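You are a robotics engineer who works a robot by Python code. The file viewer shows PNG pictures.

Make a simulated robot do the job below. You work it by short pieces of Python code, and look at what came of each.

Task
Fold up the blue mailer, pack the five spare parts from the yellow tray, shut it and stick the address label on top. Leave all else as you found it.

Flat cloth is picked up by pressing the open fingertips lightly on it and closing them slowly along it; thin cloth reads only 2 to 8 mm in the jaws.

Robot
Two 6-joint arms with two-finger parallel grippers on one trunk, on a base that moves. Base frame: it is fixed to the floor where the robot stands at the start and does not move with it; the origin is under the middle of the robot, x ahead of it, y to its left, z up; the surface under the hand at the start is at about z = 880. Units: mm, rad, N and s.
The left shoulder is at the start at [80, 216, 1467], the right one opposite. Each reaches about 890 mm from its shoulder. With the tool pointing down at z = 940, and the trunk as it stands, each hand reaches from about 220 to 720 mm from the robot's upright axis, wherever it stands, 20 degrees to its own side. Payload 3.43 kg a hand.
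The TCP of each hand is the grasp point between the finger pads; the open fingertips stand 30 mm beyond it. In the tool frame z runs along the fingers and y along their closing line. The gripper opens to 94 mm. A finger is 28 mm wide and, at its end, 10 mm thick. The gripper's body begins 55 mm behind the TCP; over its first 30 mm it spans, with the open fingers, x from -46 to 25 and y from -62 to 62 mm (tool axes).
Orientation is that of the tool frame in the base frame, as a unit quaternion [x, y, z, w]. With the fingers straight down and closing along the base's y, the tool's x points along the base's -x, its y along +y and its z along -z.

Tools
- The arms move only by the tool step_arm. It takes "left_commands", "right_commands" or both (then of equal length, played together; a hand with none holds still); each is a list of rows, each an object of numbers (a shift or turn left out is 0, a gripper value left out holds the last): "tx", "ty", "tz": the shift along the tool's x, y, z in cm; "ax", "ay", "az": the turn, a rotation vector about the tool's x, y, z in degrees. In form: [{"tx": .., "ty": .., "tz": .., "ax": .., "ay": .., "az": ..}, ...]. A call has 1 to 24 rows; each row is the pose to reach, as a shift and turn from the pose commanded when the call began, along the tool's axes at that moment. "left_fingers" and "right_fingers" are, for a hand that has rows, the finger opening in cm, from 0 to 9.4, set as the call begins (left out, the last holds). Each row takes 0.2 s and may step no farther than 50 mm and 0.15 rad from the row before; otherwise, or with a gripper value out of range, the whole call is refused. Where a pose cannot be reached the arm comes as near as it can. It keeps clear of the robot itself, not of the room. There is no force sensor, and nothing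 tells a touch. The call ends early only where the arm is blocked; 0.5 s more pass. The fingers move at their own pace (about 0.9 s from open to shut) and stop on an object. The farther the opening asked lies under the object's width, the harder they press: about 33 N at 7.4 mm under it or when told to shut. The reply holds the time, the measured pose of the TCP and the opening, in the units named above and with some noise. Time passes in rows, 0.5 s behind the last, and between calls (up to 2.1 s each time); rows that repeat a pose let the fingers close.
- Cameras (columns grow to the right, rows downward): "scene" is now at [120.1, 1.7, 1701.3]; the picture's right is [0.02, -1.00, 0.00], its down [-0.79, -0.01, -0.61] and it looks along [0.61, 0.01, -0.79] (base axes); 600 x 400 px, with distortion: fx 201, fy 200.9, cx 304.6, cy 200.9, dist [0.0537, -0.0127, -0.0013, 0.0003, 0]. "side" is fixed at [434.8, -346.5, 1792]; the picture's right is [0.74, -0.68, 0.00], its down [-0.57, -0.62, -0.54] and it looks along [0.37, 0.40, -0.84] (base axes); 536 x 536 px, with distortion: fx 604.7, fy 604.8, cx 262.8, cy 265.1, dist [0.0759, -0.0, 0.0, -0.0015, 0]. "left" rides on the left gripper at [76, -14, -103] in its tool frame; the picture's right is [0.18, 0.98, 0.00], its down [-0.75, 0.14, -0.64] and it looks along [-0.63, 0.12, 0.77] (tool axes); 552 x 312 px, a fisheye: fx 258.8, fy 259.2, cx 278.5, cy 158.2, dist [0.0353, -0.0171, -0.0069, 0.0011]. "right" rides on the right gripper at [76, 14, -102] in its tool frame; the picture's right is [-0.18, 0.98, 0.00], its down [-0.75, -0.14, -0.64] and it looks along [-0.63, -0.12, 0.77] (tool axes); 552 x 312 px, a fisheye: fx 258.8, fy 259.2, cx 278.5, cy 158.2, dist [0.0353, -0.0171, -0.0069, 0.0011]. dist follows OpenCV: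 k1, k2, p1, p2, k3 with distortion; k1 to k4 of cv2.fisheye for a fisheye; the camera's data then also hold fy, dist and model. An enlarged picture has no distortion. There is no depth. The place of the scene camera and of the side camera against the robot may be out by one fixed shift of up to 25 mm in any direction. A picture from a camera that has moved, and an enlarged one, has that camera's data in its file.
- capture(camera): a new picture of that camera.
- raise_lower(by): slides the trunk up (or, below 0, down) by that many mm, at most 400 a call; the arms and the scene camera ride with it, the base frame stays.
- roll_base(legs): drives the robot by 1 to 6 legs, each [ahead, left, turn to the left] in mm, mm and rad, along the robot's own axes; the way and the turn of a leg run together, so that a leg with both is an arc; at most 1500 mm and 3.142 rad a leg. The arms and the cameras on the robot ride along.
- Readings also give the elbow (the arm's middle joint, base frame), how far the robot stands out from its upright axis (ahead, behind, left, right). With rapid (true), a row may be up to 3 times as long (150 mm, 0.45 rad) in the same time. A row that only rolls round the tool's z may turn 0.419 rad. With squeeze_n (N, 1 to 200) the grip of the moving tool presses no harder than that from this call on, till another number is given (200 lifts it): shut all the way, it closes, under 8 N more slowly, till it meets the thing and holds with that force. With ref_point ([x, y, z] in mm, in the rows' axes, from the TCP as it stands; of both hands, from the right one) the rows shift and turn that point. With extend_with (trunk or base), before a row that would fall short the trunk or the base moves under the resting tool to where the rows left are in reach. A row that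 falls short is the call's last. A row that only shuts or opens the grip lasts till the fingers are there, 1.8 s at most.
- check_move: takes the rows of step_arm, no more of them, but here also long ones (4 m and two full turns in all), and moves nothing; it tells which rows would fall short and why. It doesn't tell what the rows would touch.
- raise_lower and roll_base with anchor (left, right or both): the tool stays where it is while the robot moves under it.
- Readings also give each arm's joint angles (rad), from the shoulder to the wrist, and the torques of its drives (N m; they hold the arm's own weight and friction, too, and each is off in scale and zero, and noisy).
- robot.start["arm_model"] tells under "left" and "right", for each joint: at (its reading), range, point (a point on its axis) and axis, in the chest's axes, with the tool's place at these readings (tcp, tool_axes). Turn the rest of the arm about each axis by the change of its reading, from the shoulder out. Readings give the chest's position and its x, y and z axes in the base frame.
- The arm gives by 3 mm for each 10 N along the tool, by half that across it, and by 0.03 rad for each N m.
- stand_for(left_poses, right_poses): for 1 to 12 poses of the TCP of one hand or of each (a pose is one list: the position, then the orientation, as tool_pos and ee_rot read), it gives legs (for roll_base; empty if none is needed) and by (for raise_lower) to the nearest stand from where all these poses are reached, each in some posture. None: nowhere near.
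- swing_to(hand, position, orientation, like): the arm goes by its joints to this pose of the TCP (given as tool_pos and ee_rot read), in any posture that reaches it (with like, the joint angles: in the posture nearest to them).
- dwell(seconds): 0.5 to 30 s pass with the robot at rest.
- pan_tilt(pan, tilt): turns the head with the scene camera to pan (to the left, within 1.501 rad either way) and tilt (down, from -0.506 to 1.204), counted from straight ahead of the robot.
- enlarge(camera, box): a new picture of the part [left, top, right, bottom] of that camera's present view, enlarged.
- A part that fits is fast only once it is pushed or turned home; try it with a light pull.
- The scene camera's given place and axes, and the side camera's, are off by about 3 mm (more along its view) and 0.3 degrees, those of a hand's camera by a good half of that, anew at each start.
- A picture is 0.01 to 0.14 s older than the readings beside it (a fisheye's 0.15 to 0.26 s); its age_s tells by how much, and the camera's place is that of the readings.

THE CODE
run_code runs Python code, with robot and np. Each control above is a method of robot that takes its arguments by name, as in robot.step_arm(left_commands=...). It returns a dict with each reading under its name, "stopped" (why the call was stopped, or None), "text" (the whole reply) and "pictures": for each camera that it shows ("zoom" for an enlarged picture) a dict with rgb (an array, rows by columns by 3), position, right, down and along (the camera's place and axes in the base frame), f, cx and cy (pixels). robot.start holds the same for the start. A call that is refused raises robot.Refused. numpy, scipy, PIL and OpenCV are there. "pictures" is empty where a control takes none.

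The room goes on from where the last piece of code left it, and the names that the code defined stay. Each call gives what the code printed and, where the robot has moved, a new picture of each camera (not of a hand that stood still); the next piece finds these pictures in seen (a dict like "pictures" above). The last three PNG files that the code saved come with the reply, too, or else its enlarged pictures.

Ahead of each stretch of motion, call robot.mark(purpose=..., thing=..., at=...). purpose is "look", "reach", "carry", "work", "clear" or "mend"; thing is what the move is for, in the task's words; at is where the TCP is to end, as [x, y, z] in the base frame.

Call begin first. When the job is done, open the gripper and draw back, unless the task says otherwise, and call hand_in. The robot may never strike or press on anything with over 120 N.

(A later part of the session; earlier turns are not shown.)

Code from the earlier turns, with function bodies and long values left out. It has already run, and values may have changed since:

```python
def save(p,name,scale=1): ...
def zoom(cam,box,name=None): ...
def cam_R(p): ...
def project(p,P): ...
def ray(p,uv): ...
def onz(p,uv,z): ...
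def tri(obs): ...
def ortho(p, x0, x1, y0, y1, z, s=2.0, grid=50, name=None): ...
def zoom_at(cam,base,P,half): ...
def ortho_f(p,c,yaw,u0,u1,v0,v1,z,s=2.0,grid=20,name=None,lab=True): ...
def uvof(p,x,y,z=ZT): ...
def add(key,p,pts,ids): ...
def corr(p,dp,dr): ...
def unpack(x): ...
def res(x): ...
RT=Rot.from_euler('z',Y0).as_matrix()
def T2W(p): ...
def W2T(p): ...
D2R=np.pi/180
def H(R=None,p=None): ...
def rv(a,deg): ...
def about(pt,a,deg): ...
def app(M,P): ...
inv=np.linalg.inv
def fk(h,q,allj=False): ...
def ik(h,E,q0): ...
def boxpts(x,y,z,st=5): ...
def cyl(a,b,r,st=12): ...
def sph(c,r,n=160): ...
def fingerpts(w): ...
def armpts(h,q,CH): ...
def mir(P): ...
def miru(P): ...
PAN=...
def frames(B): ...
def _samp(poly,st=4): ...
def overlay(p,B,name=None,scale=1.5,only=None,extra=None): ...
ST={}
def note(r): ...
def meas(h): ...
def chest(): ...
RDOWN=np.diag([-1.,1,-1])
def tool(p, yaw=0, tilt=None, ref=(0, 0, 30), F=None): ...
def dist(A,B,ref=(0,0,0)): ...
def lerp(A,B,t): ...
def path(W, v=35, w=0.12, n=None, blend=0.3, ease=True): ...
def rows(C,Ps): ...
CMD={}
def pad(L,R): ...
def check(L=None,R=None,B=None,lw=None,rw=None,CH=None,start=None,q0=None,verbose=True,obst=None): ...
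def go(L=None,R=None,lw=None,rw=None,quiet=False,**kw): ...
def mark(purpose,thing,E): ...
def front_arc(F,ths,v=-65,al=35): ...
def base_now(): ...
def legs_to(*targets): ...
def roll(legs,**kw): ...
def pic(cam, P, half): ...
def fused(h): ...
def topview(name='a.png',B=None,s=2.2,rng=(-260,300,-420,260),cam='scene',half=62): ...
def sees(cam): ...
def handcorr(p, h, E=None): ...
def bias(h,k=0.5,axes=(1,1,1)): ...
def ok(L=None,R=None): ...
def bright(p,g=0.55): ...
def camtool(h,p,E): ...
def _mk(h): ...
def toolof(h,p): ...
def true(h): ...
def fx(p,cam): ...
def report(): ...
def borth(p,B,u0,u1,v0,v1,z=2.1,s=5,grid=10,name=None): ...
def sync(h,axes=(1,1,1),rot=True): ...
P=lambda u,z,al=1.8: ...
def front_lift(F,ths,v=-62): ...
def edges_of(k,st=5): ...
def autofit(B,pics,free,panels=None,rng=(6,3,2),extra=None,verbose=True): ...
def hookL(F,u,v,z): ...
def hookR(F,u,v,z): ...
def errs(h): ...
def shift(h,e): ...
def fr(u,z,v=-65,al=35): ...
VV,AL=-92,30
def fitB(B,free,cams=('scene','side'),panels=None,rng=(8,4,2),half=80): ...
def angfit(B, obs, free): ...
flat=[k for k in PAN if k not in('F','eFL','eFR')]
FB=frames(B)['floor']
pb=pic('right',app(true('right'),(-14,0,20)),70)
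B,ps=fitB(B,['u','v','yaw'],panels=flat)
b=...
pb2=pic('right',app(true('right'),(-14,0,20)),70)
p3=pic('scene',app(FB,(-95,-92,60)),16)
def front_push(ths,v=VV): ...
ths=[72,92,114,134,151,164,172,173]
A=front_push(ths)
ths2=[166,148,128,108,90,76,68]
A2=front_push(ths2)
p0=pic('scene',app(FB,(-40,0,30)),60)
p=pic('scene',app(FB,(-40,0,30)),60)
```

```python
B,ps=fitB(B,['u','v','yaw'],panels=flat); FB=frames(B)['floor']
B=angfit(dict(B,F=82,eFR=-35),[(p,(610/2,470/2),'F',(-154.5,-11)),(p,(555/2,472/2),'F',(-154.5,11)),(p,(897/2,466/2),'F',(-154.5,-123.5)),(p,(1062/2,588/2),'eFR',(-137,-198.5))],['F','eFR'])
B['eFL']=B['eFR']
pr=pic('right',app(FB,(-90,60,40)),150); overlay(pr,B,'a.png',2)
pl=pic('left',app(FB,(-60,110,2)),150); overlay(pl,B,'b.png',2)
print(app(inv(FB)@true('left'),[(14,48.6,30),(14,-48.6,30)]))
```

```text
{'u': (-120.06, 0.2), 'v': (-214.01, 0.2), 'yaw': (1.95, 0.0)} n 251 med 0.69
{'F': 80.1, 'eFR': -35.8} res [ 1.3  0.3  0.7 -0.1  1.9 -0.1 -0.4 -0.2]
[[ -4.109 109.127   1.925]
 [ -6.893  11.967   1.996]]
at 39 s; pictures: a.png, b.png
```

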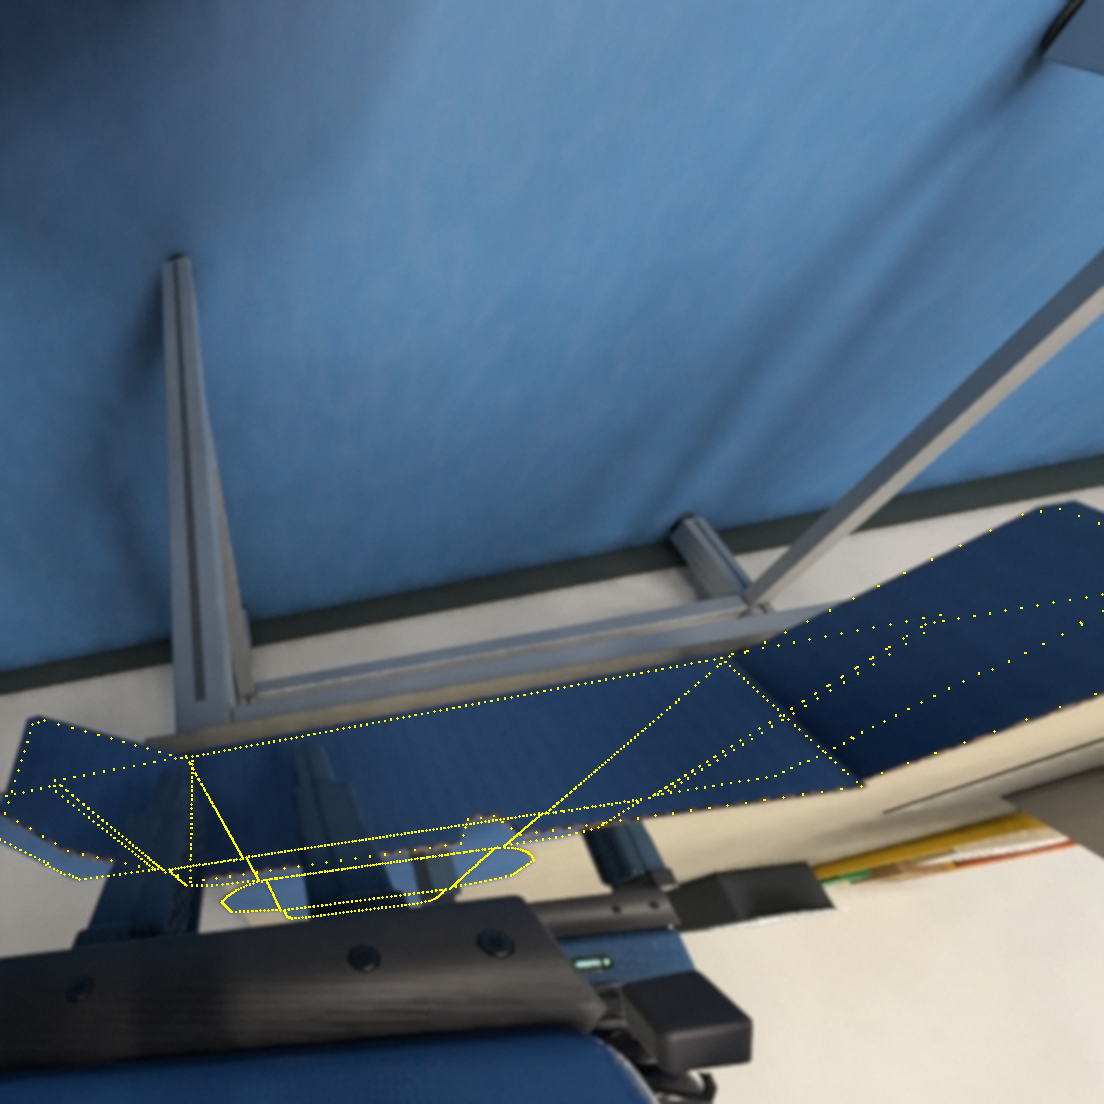

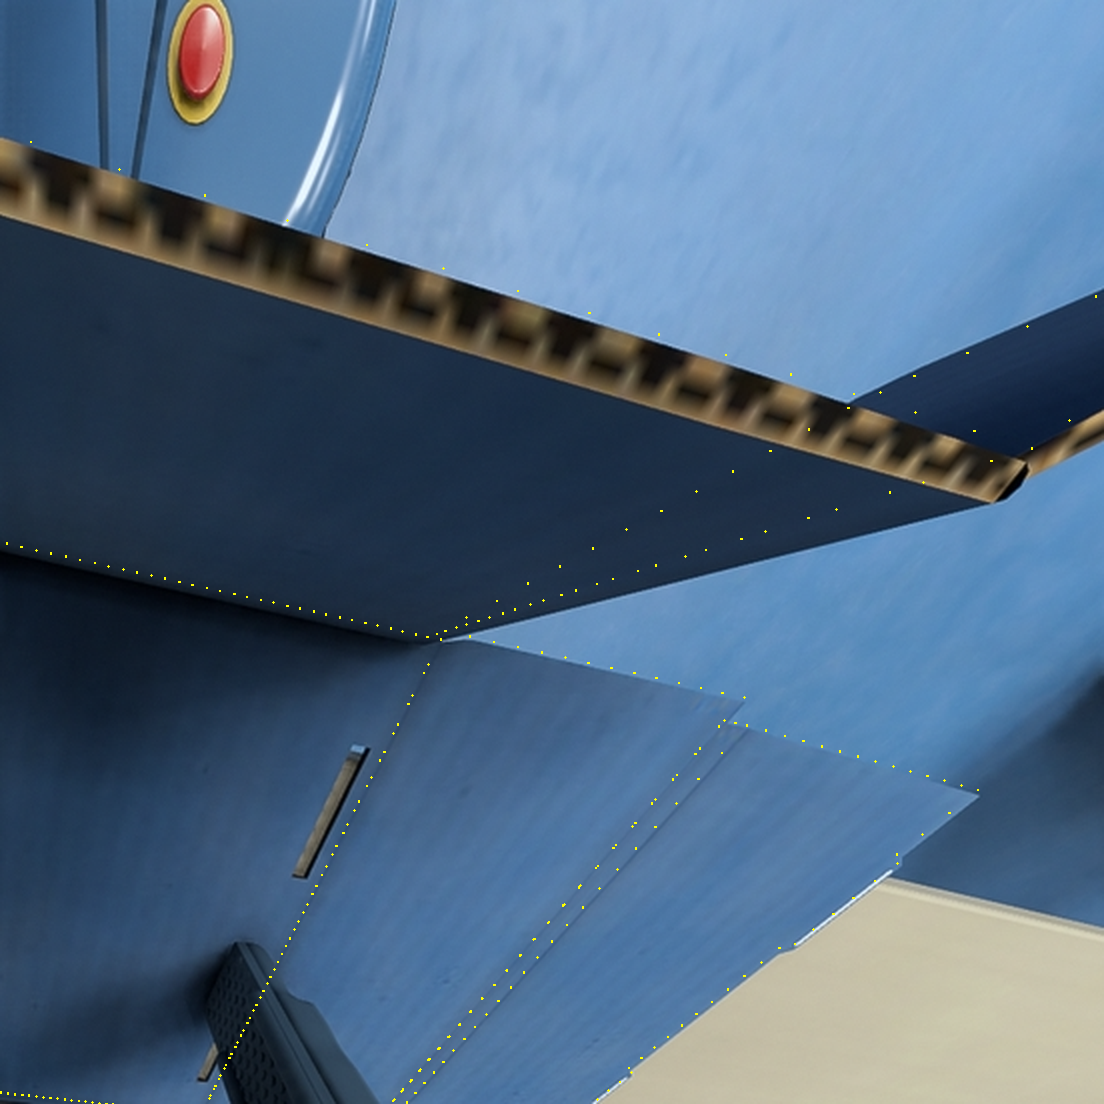

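```python
src2=r'''
def finger1():
    P=[]
    for z in np.arange(30,-55.1,-2.0):
        y0=np.interp(z,[-55,15,30],[0,0,1.6]); y1=np.interp(z,[-55,-15,11,12.5,24,27,29,30],[20,18,17,12,11.3,10.5,9,7])
        hw=np.interp(z,[-55,-25,-12,30],[19,17,14.3,14])
        for x in np.linspace(-hw,hw,11): P+=[(x,y0,z),(np.clip(x,-hw+1.5,hw-1.5),y1,z)]
        for y in np.linspace(y0,y1,5)[1:-1]: P+=[(hw,y,z),(-hw,y,z)]
        if z==30:
            for x in np.linspace(-hw,hw,11): P+=[(x,4,z)]
    return np.array(P)
_F1=finger1()
def fingerpts(w):
    A=_F1+[0,w/2,0]; return np.vstack([A,A*[1,-1,1]])
def inpoly(k,XY):
    P=np.array(PAN[k][3],float); x,y=XY[:,0],XY[:,1]; c=np.zeros(len(x),bool)
    for a,b in zip(P,np.roll(P,-1,0)):
        if a[1]!=b[1]: c^=((a[1]>y)!=(b[1]>y))&(x<(b[0]-a[0])*(y-a[1])/(b[1]-a[1])+a[0])
    return c
def touch(Bs,k,xy,R,w,ref=(0,0,30),gap=0,side=-1,which=None):
    # tool pose (rotation R in the box's floor frame) with ref over panel point xy, fingers touching the panel's outer (-1) or inner (+1) face
    M=frames(Bs); Rw=M['floor'][:3,:3]@R; Rl=M[k][:3,:3].T@Rw
    fp=fingerpts(w)
    if which: fp=fp[fp[:,1]*which>0]
    X=(fp-np.array(ref,float))@Rl.T+[xy[0],xy[1],0]; m=inpoly(k,X[:,:2])
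    z=(-X[m,2].max()-gap) if side<0 else (2-X[m,2].min()+gap)
    return M[k]@H(Rl,np.array([xy[0],xy[1],z])-Rl@np.array(ref,float))
def ori(yaw=0,*tilts):
    R=rv([0,0,1],yaw)@RDOWN
    for a,d in tilts: R=rv(a,d)@R
    return R
UX,VY,ZZ=(1,0,0),(0,1,0),(0,0,1)
def pose(p,R,ref=(0,0,30),F=None): return (FB if F is None else F)@H(R,np.array(p,float)-R@np.array(ref,float))
def inbox(E,ref=(0,0,30)): return np.round(app(inv(FB)@E,ref),1)
'''
open('lib2.py','w').write(src2); exec(src2)
B['F']=81
CHl=H(None,[0,0,-70])@chest()
# P2: ramp under the back right ear and sweep it over
phs=[0,12,26,42,60,80,100,120,138,154,166,172]
def earBR(ph,gap=0):
    al=np.interp(ph,[0,100,172],[35,28,3])
    return touch(dict(B,eBR=ph),'eBR',(114,-123.5-np.interp(ph,[0,30],[63,61])),ori(90,(UX,al)),0,ref=(-14,0,30),gap=gap)
P2=[earBR(p_) for p_ in phs]
print([tuple(inbox(E,(-14,0,30))) for E in P2[:3]])
st=dict(CMD); q=check(None,P2,[dict(B,eBR=t) for t in phs],rw=0,CH=CHl,start={'left':CMD['left'],'right':P2[0]})
# P3: push on the ear's top edge
def edgeBR(th,ph=85,gap=0):
    Bs=dict(B,B=th,eBR=ph); M=frames(Bs); c=app(M['eBR'],(149.5+4+gap,-123.5-44,1)); al=np.interp(th,[0,60,90],[6,6,21])
    Rw=FB[:3,:3]@ori(90,(VY,-al)); return H(Rw,c-Rw@np.array([0,7.3,26]))
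ths=[0,8,20,34,48,62,76,86,90]; P3=[edgeBR(t) for t in ths]
check(None,P3,[dict(B,B=t,eBR=85) for t in ths],rw=0,CH=CHl,start={'left':CMD['left'],'right':P3[0]},q0=q)
# P4: deep pinch
def gripBR(th,ph,beta=18,h=32.0,s=52,dz=0):
    M=frames(dict(B,B=th,eBR=ph))['eBR']; b=beta*D2R
    z=np.array([-np.cos(b),np.sin(b),0]); y=np.array([0,0,1.]); R=np.c_[np.cross(y,z),y,z]
    return M@H(R,np.array([79.5+h,-123.5-s,1])+dz*z)
seq=[(42,85),(54,90),(66,96),(78,102),(90,108)]; P4=[gripBR(*a) for a in seq]
print(inbox(P4[-1]),(inv(FB)@P4[-1])[:3,:3])
check(None,P4,[dict(B,B=a,eBR=b_) for a,b_ in seq],rw=2,CH=CHl,start={'left':CMD['left'],'right':P4[0]},q0=q)
for nm,E in(('P2',P2[0]),('P3',P3[0]),('P4',P4[0])):
    for c in(chest(),CHl): print(nm,ik('right',inv(c)@E,q['right'])[1:])
```

```text
[(np.float64(114.0), np.float64(-186.5), np.float64(-16.5)), (np.float64(114.0), np.float64(-186.9), np.float64(2.0)), (np.float64(114.0), np.float64(-182.6), np.float64(19.5))]
n=12 arm-arm 31.88@11; left -dq -0.2@0; left body-box 39.76@0 F; left body-z 80.5@0; left fing-box 0.56@11 floor; left jointmargin 0.13@0 j5; left tip-z -4.5@0; right -dq -2.5@0; right body-box 29.81@0 iR; right body-z 20.53@0; right fing-box 0.41@1 eBR; right jointmargin 0.25@5 j5; right tip-z -32.53@0
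n=9 arm-arm 68.58@8; left -dq -0.0@0; left body-box 3.99@8 lid; left body-z 80.5@0; left fing-box 0.56@8 floor; left jointmargin 0.13@0 j5; left tip-z -4.5@0; right -dq -0.18@6; right body-box 8.22@8 wR; right body-z 119.67@0; right fing-box 0.38@0 eBR; right jointmargin 0.1@5 j5; right tip-z 40.89@0
[  38.9 -110.3    4.5] [[-0.905  0.309  0.294]
 [ 0.294  0.951 -0.095]
 [-0.309 -0.    -0.951]]
n=5 arm-arm 28.28@4; left -dq -0.0@0; left body-box 3.99@4 lid; left body-z 80.5@0; left fing-box 0.56@4 floor; left jointmargin 0.13@0 j5; left tip-z -4.5@0; right -dq -1.42@0; right STEP TOO BIG -1.56@4; right body-box 5.17@4 lid; right body-z 77.58@4; right fing-box 0.85@4 floor; right jointmargin -0.01@1 j5; right tip-z 0.14@4
P2 (np.float64(0.11148968856164158), array([1.787, 1.354, 0.183, 2.205, 0.81 , 1.015]))
P2 (np.float64(0.017454623976740375), array([1.787, 1.589, 0.873, 2.257, 0.44 , 1.287]))
P3 (np.float64(0.0017442784010354227), array([1.582, 1.455, 0.751, 2.836, 0.61 , 1.684]))
P3 (np.float64(0.00013273159497024072), array([1.582, 1.475, 1.01 , 2.837, 0.373, 1.677]))
P4 (np.float64(21.79347883223421), array([1.606, 1.242, 0.242, 2.726, 0.304, 2.87 ]))
P4 (np.float64(0.03057729605880879), array([1.606, 1.306, 0.575, 2.711, 0.033, 2.829]))
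at 39 s; pictures: none, as the robot has not moved
```

```python
for du,dv,dz,beta in[(0,0,-35,22),(50,0,0,18),(70,0,0,20),(70,30,0,20),(70,30,30,20),(90,40,30,20)]:
    c=H(None,RT@np.array([du,dv,dz]))@chest(); out=[]
    qq=np.array([-0.3,0.6,0,1.0,0,-1.8,0.3])
    for E in [gripBR(*a,beta=beta) for a in [(35,85),(42,85),(48,88),(54,90),(66,96),(78,102),(90,108)]]:
        qq,e,m=ik('right',inv(c)@E,qq); out.append((round(float(e),0),round(float(m[2]),2),round(float(m[4]),2)))
    qq=q['right']; o2=[]
    for E in P3:
        qq,e,m=ik('right',inv(c)@E,qq); o2.append(min(m))
    print(du,dv,dz,beta,out,round(min(o2),2),ik('left',inv(c)@CMD['left'],ST['left_joint angles'])[2].min().round(2))
```

```text
0 0 -35 22 [(19.0, 0.37, 0.14), (0.0, 0.56, 0.16), (0.0, 0.84, 0.11), (0.0, 1.03, 0.12), (0.0, 1.24, 0.21), (0.0, 1.09, 0.35), (0.0, 1.0, 0.53)] 0.19 0.24
50 0 0 18 [(8.0, 0.37, 0.15), (0.0, 0.7, 0.1), (0.0, 0.93, 0.08), (0.0, 1.1, 0.1), (0.0, 1.2, 0.2), (0.0, 1.05, 0.36), (0.0, 0.97, 0.54)] 0.22 0.31
70 0 0 20 [(0.0, 0.62, 0.06), (0.0, 0.92, 0.03), (0.0, 1.1, 0.05), (0.0, 1.24, 0.08), (0.0, 1.09, 0.2), (0.0, 0.96, 0.36), (0.0, 0.91, 0.55)] 0.2 0.3
70 30 0 20 [(0.0, 0.7, 0.02), (0.0, 0.97, 0.0), (0.0, 1.14, 0.02), (0.0, 1.25, 0.06), (0.0, 1.05, 0.19), (0.0, 0.92, 0.36), (0.0, 0.86, 0.56)] 0.19 0.3
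70 30 30 20 [(0.0, 0.44, 0.19), (0.0, 0.83, 0.11), (0.0, 1.03, 0.12), (0.0, 1.18, 0.16), (0.0, 1.14, 0.28), (0.0, 1.01, 0.46), (0.0, 0.96, 0.65)] 0.28 0.4
90 40 30 20 [(0.0, 0.71, 0.07), (0.0, 0.98, 0.05), (0.0, 1.15, 0.08), (0.0, 1.25, 0.13), (0.0, 1.06, 0.26), (0.0, 0.94, 0.45), (0.0, 0.89, 0.65)] 0.26 0.39
at 39 s; pictures: none, as the robot has not moved
```

```python
mark('reach','blue mailer, back wall',CMD['right'])
r=roll([[55,0,0]],anchor='both')
for h in CMD: print(h,errs(h))
B,ps=fitB(B,['u','v','yaw'],panels=flat); FB=frames(B)['floor']
```

```text
None base [56.3, -380.3, -0.073] [-559.046 -281.761  586.4  ]
left tip [-113.5 -153.6    2. ] err [-0.4  0.5  6.5] rot err [-0.04 -0.02  0.22] w 93.9 tq [0.32, 3.86, 0.38, 1.73, 0.04, 1.27, -0.37]
right tip [-239.1 -308.1   53.2] err [-1.5 -0.2  2. ] rot err [-0.12 -0.02  0.13] w 35.6 tq [0.32, 2.94, -0.09, 6.55, -0.61, 0.22, -0.08]
left [[ 0.902  0.336  6.9  ]
 [ 0.044  1.1    7.552]
 [-0.43   0.562  6.519]]
right [[-2.145 -0.913  1.972]
 [-1.138  0.655  1.954]
 [-1.523 -0.131  1.953]]
{'u': (-120.38, 0.1), 'v': (-213.89, 0.2), 'yaw': (1.92, 0.0)} n 248 med 0.56
at 41 s; pictures: scene, side, 260_zoom.png, 262_zoom.png
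```

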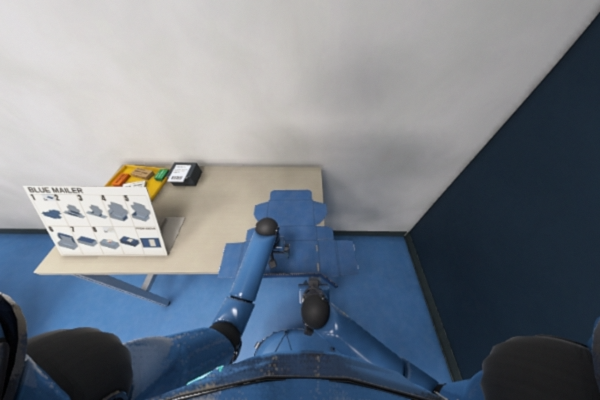

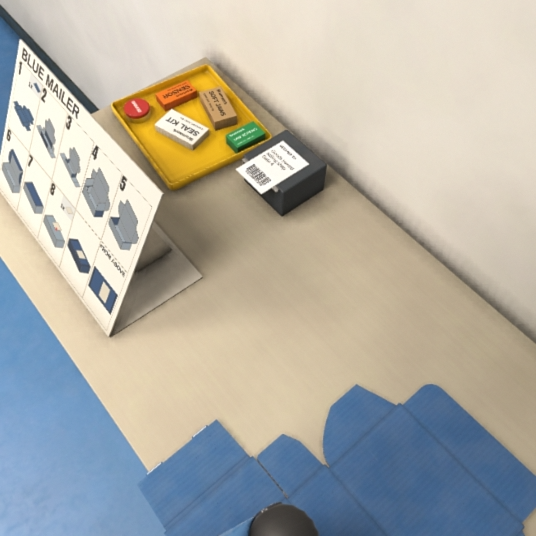

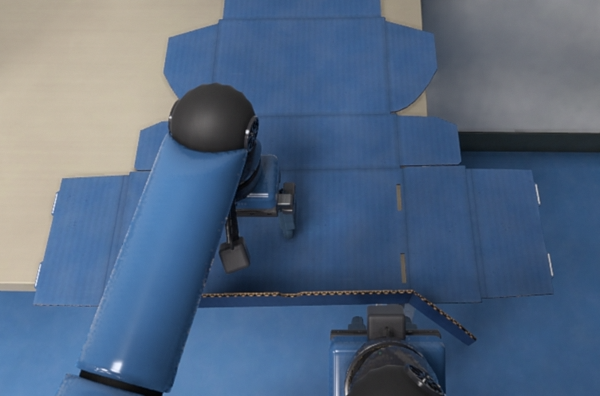

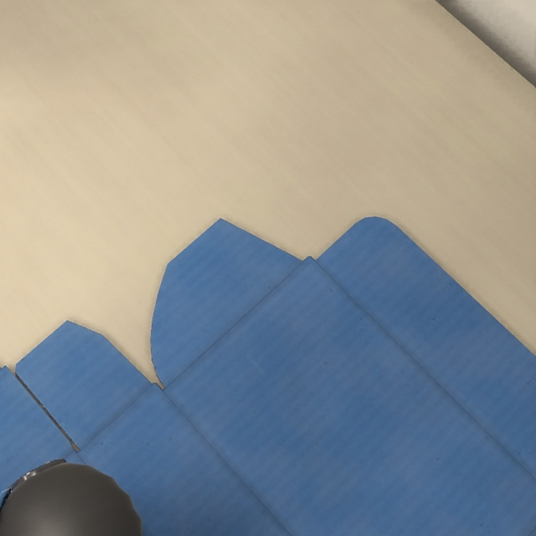

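```python
shift('right',(-1.3,0,1.3))
P2=[earBR(p_) for p_ in phs]
S=H(None,FB[:3,:3]@np.array([0,-6,-1]))@P2[0]
W=[CMD['right'],pose((-110,-110,118),ori(15,(VY,-28))),pose((20,-215,105),ori(60,(VY,-14),(UX,22))),S@H(None,[0,0,-55]),S]
R1=path(W,v=44,w=0.138)
check(None,R1,B,rw=0)
if ok(None,R1):
    mark('reach','blue mailer, back right ear',S); r=go(None,R1,rw=0)
    print(errs('right'))
    pb=pic('right',app(true('right'),(0,0,20)),130); overlay(pb,B,'a.png',1.5)
```

```text
n=14 arm-arm 74.39@0; left -dq -0.02@0; left body-box 39.84@0 F; left body-z 80.5@0; left fing-box 0.51@13 floor; left jointmargin 0.31@13 j5; left tip-z -4.5@0; right -dq -0.29@3; right body-box 28.8@13 iR; right body-z 19.53@13; right fing-box 5.58@13 eBR; right jointmargin 0.26@3 j3; right tip-z -33.53@13
left tip [-112.1 -154.2    2.1] err [ 1.  -0.1  6.6] rot err [ 0.03 -0.03  0.23] w 93.8 tq [0.53, 6.21, 0.47, 6.23, 0.03, 0.33, -0.22]
right tip [  -1.3 -414.8  -26.9] err [-1.7 -0.9 -1.4] rot err [-0.25 -0.07  0.16] w 0.2 tq [-0.18, 16.5, -0.29, 4.97, 0.41, -0.24, 0.0]
[[ 0.35  -0.855 -1.78 ]
 [-0.319 -1.302 -1.605]
 [-1.64  -0.807 -1.337]]
at 45 s; pictures: scene, right, side, a.png
```

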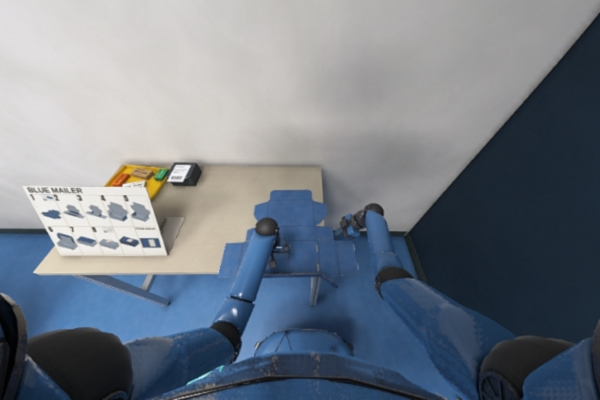

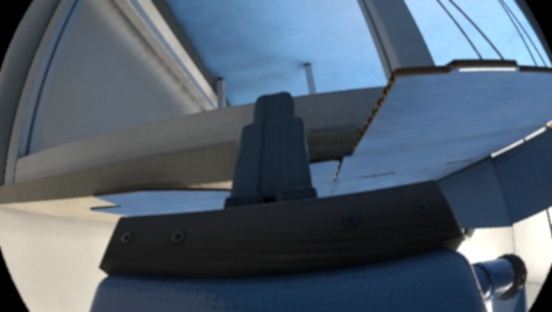

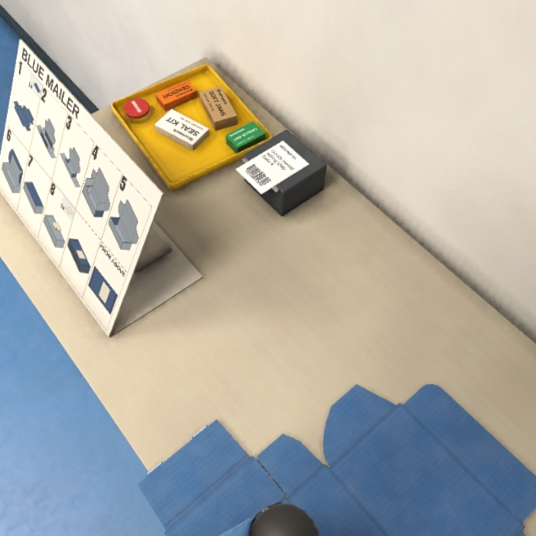

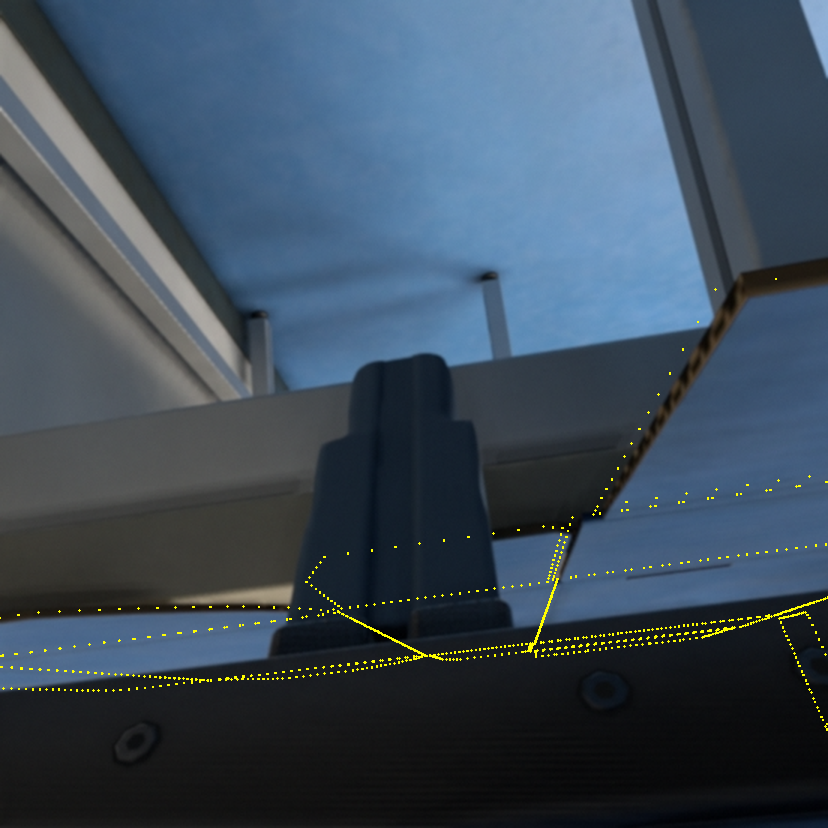

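```python
pz=pic('right',app(true('right'),(14,0,20)),35); pz['rgb']=bright(pz,.5)
overlay(pz,B,'b.png',1.5,only=['floor'],extra=app(true('right'),[(14,y,30) for y in(-10,-5,0,5,10)]+[(14,y,12) for y in(-15,-10,-5,0,5,10,15)]))
back=[162,142,120,98,78,68]
R1=[earBR(p_) for p_ in [5,17,32,50,70,91,112,132,150,163,171,172]]+[earBR(p_) for p_ in back]
check(None,R1)
mark('work','blue mailer, back right ear',R1[11]); r=go(None,R1)
p=pic('scene',app(FB,(60,-60,30)),55); overlay(p,dict(B,eBR=85),'a.png',2);
```

```text
n=18 arm-arm 31.79@11; left -dq -0.02@0; left body-z 80.5@0; left jointmargin 0.3@0 j5; left tip-z -4.5@0; right -dq -0.14@14; right body-z 29.55@0; right jointmargin 0.35@17 j5; right tip-z -24.34@0
left tip [-112.1 -154.2    2.2] err [ 1.  -0.1  6.7] rot err [ 0.03 -0.04  0.32] w 93.8 tq [0.11, 6.72, 0.75, 5.82, 0.07, 0.31, -0.31]
right tip [  -3.1 -368.9   50.2] err [-2.   0.5  0.1] rot err [ 0.08 -0.22 -0.03] w 0.2 tq [-0.27, 17.08, -0.36, 6.37, 0.28, -0.18, -0.05]
at 49 s; pictures: scene, right, side, b.png, a.png
```

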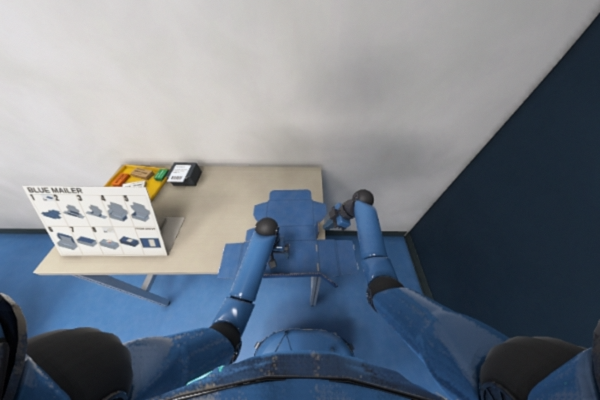

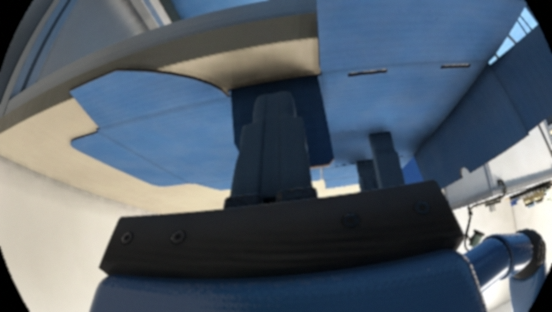

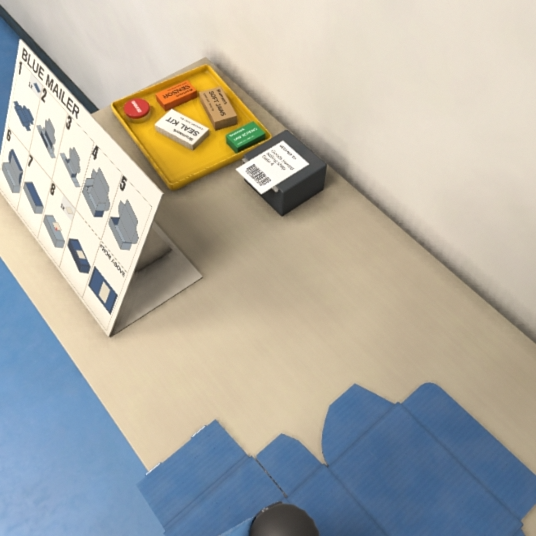

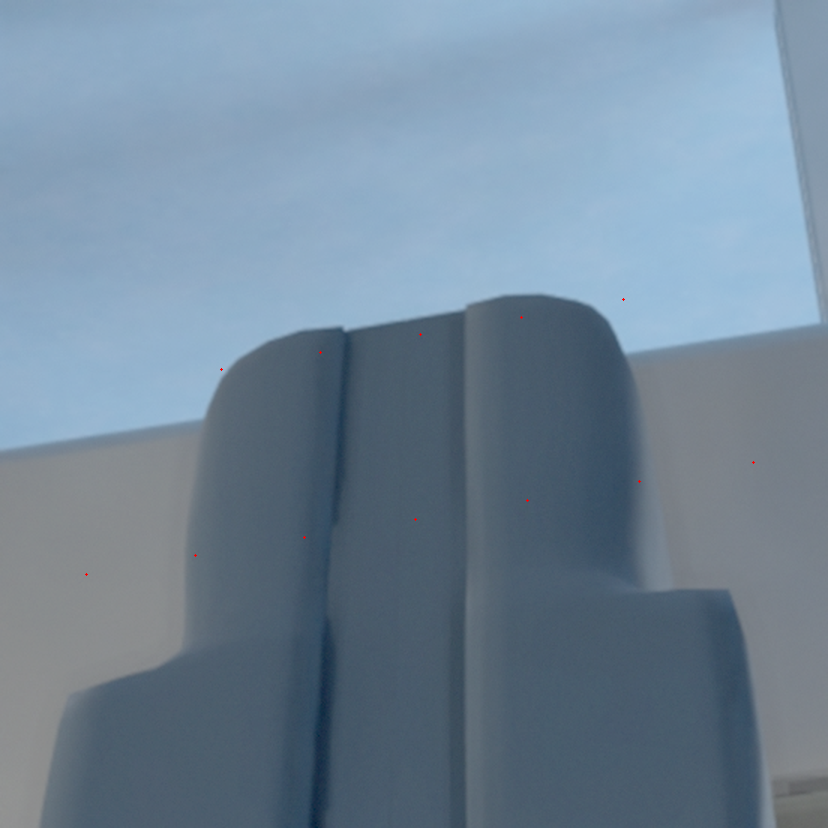

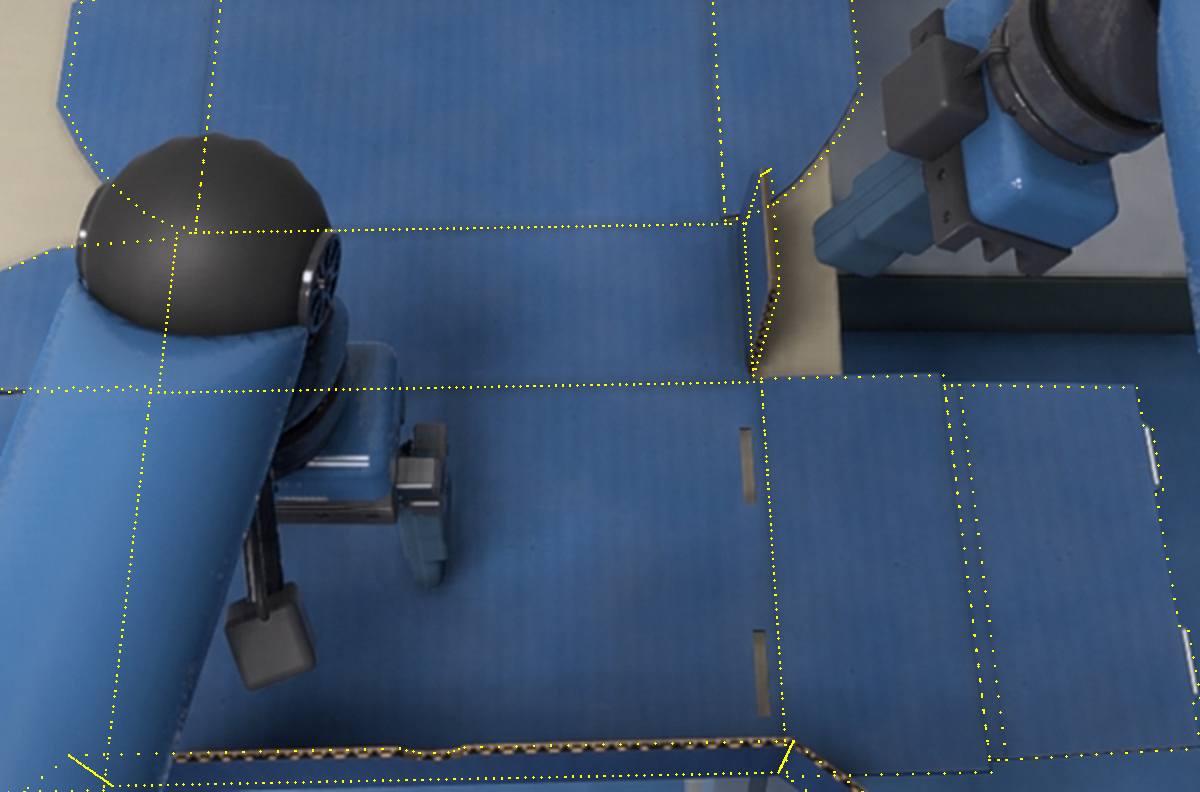

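```python
def fingerpts(w):
    A=_F1+[0,w/2-np.interp(w,[0,4],[1.5,0]),0]; return np.vstack([A,A*[1,-1,1]])
B,ps=fitB(dict(B,eBR=86),['u','v','yaw'],panels=[k for k in flat if k!='eBR']); FB=frames(B)['floor']
def edgeBR(th,ph=86,gap=0):
    Bs=dict(B,B=th,eBR=ph); M=frames(Bs); c=app(M['eBR'],(149.5+4+gap,-123.5-44,1)); al=np.interp(th,[0,58,90],[6,6,22])
    Rw=FB[:3,:3]@ori(90,(VY,-al)); return H(Rw,c-Rw@np.array([0,6.2,26.5]))
S=edgeBR(0,gap=9)
R0=path([CMD['right'],pose((166,-165,48),ori(90,(VY,-4),(UX,18))),H(None,FB[:3,:3]@np.array([6,0,0]))@S,edgeBR(0,gap=3)],v=25)
ths=[4,14,28,43,58,71,81,88,90]; P3=[edgeBR(t) for t in ths]
check(None,R0+P3,[B]*len(R0)+[dict(B,B=t) for t in ths])
if ok(None,R0+P3):
    mark('work','blue mailer, back wall',P3[-1]); r=go(None,R0+P3)
    print(errs('right'))
    p=pic('scene',app(FB,(40,-20,100)),80); overlay(p,dict(B,B=88),'a.png',2);
```

```text
{'u': (-120.0, 0.1), 'v': (-213.05, 0.2), 'yaw': (2.24, 0.1)} n 247 med 0.65
n=15 arm-arm 66.72@14; left -dq -0.02@0; left body-box 3.62@14 lid; left body-z 80.5@0; left fing-box 0.59@0 floor; left jointmargin 0.3@0 j5; left tip-z -4.5@0; right -dq -0.15@11; right body-box 11.23@14 lid; right body-z 112.7@0; right fing-box 0.64@6 eBR; right jointmargin 0.21@10 j5; right tip-z 41.49@5
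left tip [-113.1 -152.8    2.7] err [0.  1.3 7.2] rot err [-0.09  0.03  0.13] w 93.9 tq [0.13, 6.67, 0.69, 6.34, -0.04, 0.65, -0.18]
right tip [ -73.9 -337.4   75.6] err [-1.5  0.5  1.5] rot err [-0.29  0.08  0.1 ] w 0.2 tq [0.36, 9.85, 0.08, 6.44, -0.29, 0.43, -0.14]
[[-0.474 -0.454 -0.493]
 [-0.248 -0.258 -1.068]
 [-1.485  0.591  1.509]]
at 52 s; pictures: scene, right, side, a.png
```

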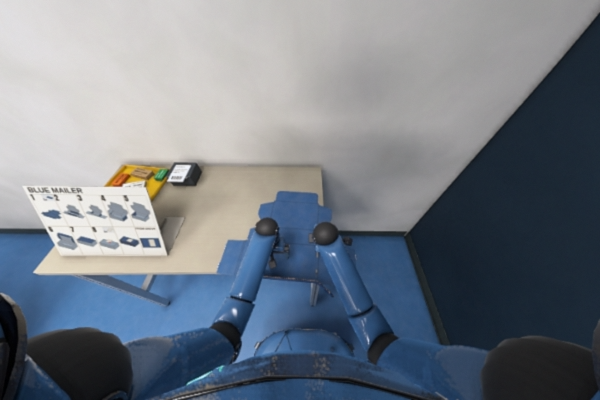

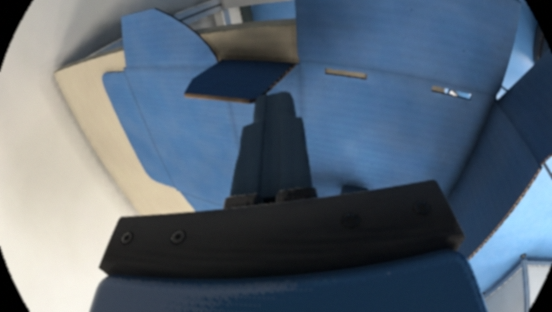

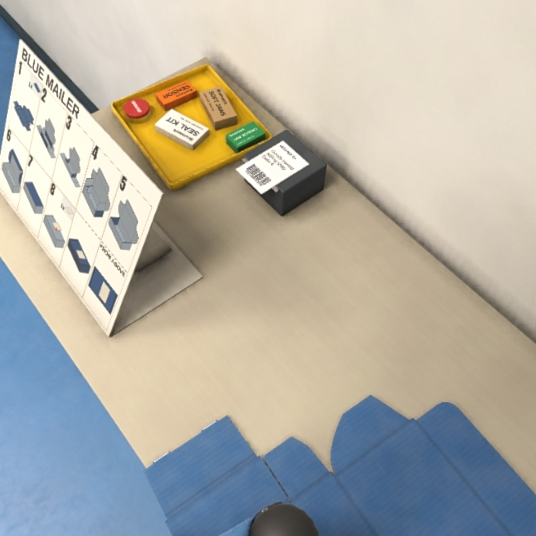

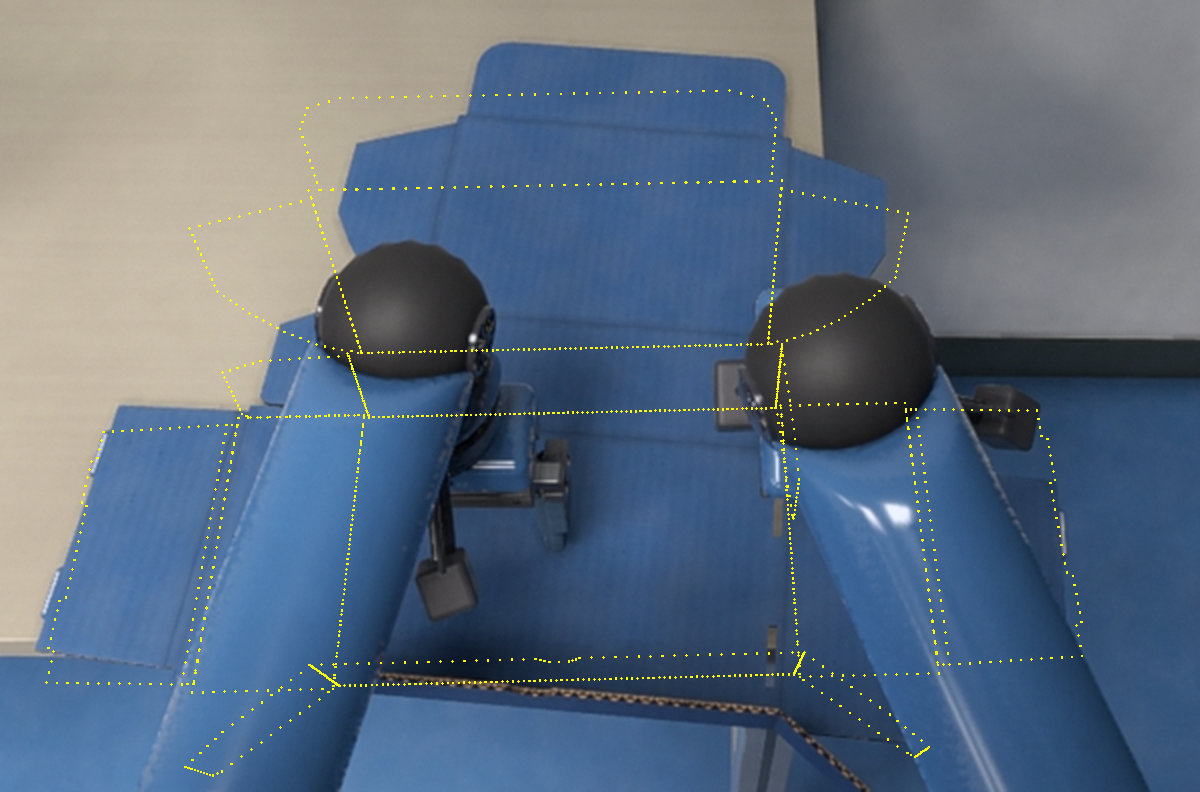

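```python
psc=pic('scene',app(FB,(60,0,0)),85); psi=pic('side',app(FB,(230,80,0)),130)
b=angfit(dict(B,B=5),[(p,(117/2,406/2),'iL',(73.8,282.5)),(p,(36/2,651/2),'iL',(-73.8,282.5)),(p,(778/2,517/2),'floor',(42.2,-120.1)),(p,(780/2,712/2),'F',(-154.5,-123.5))],['u','v','yaw','F'])
b=autofit(b,[psc,psi],['u','v','yaw','B'],panels=[k for k in flat if k!='eBR'],rng=(14,8,4,2))
b=autofit(b,[psc,psi],['u','v','yaw','B','lid'],panels=[k for k in flat if k!='eBR'],rng=(4,2))
overlay(psc,b,'a.png',2)
pr=pic('right',app(frames(b)['eBR'],(120,-160,1)),110); pr['rgb']=bright(pr,.7); overlay(pr,b,'b.png',1.7)
print(app(inv(frames(b)['floor'])@true('left'),[(0,53,30),(0,-53,30)]))
```

```text
{'u': -137.2, 'v': -210.2, 'yaw': -4.5, 'F': 82.7} res [ 2.   0.8 -0.9  0.3 -0.1 -0.8 -1.  -0.1]
{'u': (-133.41, 0.3), 'v': (-210.37, 0.3), 'yaw': (-4.2, 0.1), 'B': (0.28, 0.1)} n 272 med 0.52
{'u': (-133.55, 0.3), 'v': (-210.45, 0.3), 'yaw': (-4.19, 0.1), 'B': (1.17, 0.7), 'lid': (-1.17, 0.9)} n 274 med 0.5
[[ 12.143 111.826   2.657]
 [ 20.255   6.137   2.822]]
at 52 s; pictures: a.png, b.png
```

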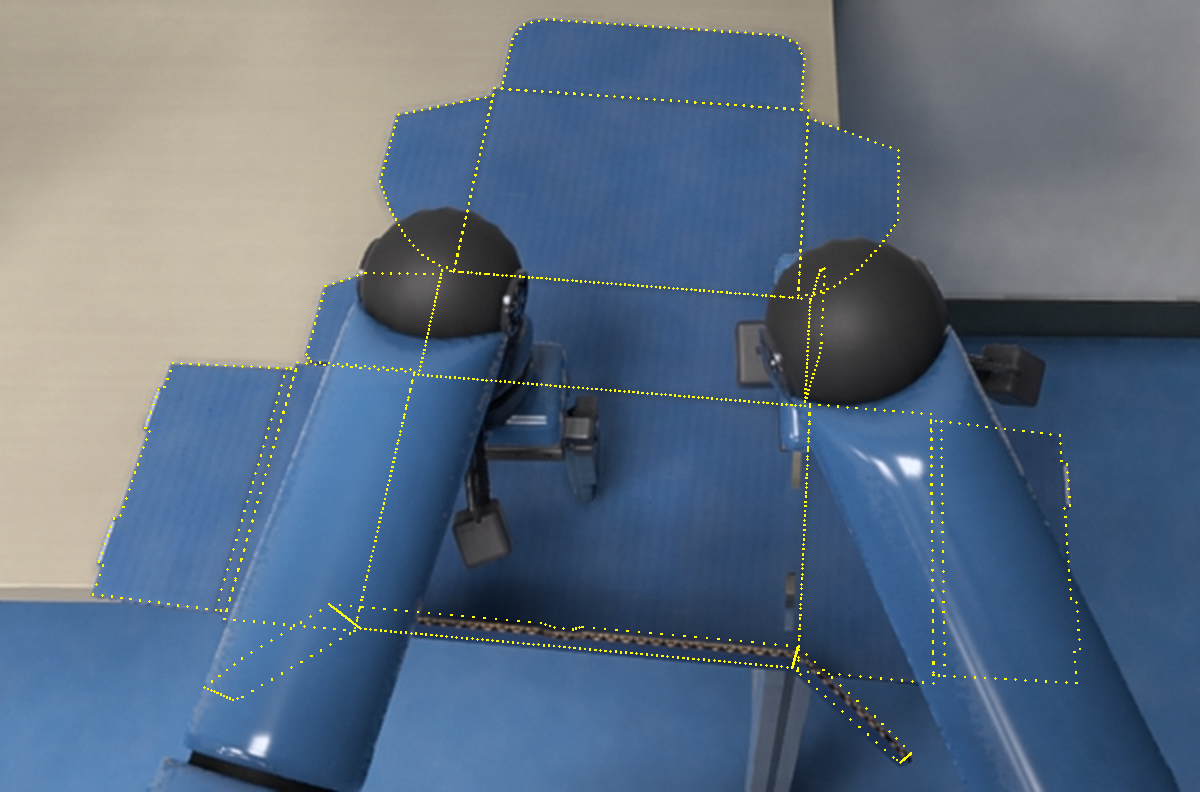

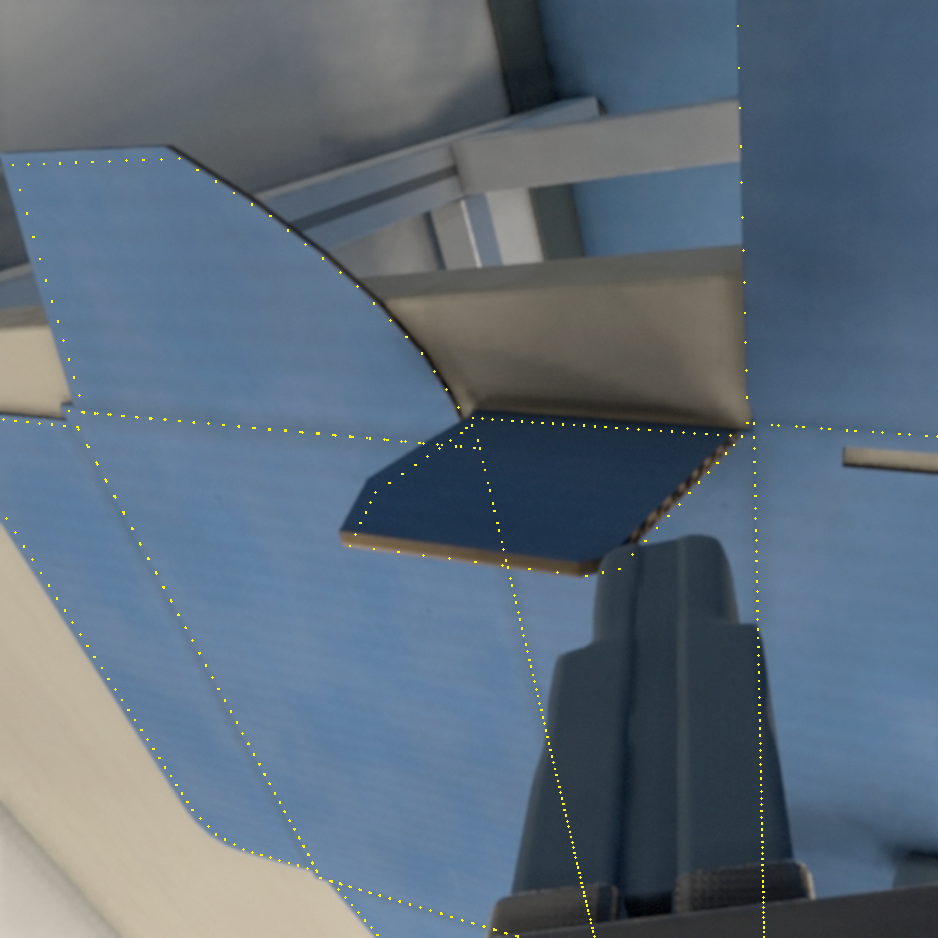

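```python
B=dict(b,B=0,lid=0,F=80,eBR=86); FB=frames(B)['floor']
def edgeBR(th,ph=86,gap=0,s=41):
    Bs=dict(B,B=th,eBR=ph); M=frames(Bs); c=app(M['eBR'],(149.7+gap,-123.5-s,1)); al=np.interp(th,[0,55,90],[3,5,24])
    Rw=FB[:3,:3]@ori(0,(VY,-al)); return H(Rw,c-Rw@np.array([14,0,30]))
S=edgeBR(0,gap=6)
R0=path([CMD['right'],pose((100,-128,104),ori(60,(VY,-14))),pose((185,-127,98),ori(22,(VY,-6))),H(None,FB[:3,:3]@np.array([6,0,12]))@S,S],v=30,w=0.135)
Lp=pose((-6,50,-14),ori(0))
L0=path([CMD['left'],H(None,[0,0,13])@CMD['left'],pose((-6,50,9),ori(0)),pose((-6,50,2),ori(0))],v=14)+[pose((-6,50,-4),ori(0)),pose((-6,50,-10),ori(0)),Lp]
q=check(L0,R0,B)
ths=[3,10,20,33,47,61,73,83,89,91]; P3=[edgeBR(t) for t in ths]
check([Lp],P3,[dict(B,B=t) for t in ths],start={'left':Lp,'right':S},q0=q)
if ok(L0,R0+P3):
    mark('mend','blue mailer, back wall',S); r=go(L0,R0)
    print(errs('right'),errs('left'))
    pr=pic('right',app(true('right'),(14,0,20)),90); pr['rgb']=bright(pr,.7); overlay(pr,B,'b.png',1.7)
```

```text
n=15 arm-arm 53.39@3; left -dq -0.05@1; left body-box 27.93@14 F; left body-z 71.0@6; left fing-box 1.01@5 floor; left jointmargin 0.26@1 j5; left tip-z -14.0@6; right -dq -0.13@13; right body-box 50.55@14 eBR; right fing-box 6.07@14 eBR; right jointmargin 0.23@7 j5; right tip-z 41.9@14
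n=10 arm-arm 53.87@9; left -dq -0.0@0; left body-box 17.01@9 lid; left body-z 71.0@0; left fing-box 1.03@9 floor; left jointmargin 0.33@9 j5; left tip-z -14.0@0; right -dq -0.12@6; right body-box 12.25@9 lid; right fing-box 0.52@0 eBR; right jointmargin 0.19@4 j5; right tip-z 45.52@0
left tip [-135.3 -159.4    3.5] err [ 0.6  0.8 17.5] rot err [-0.03 -0.19  0.38] w 93.8 tq [-0.27, 1.22, 0.96, 1.13, 0.41, 1.3, -0.13]
right tip [  25.7 -346.5   42.8] err [-0.8  2.3  0.1] rot err [-0.26  0.14  0.08] w 0.2 tq [-0.17, 18.76, 0.5, 6.5, -0.2, 0.05, -0.11]
[[-0.128  2.248  0.908]
 [-0.055  2.607  0.377]
 [-0.7    2.457  0.141]] [[ 1.261  0.449 15.4  ]
 [ 0.888  0.174 16.527]
 [ 0.518  0.776 17.55 ]]
at 56 s; pictures: scene, right, left, side, b.png
```

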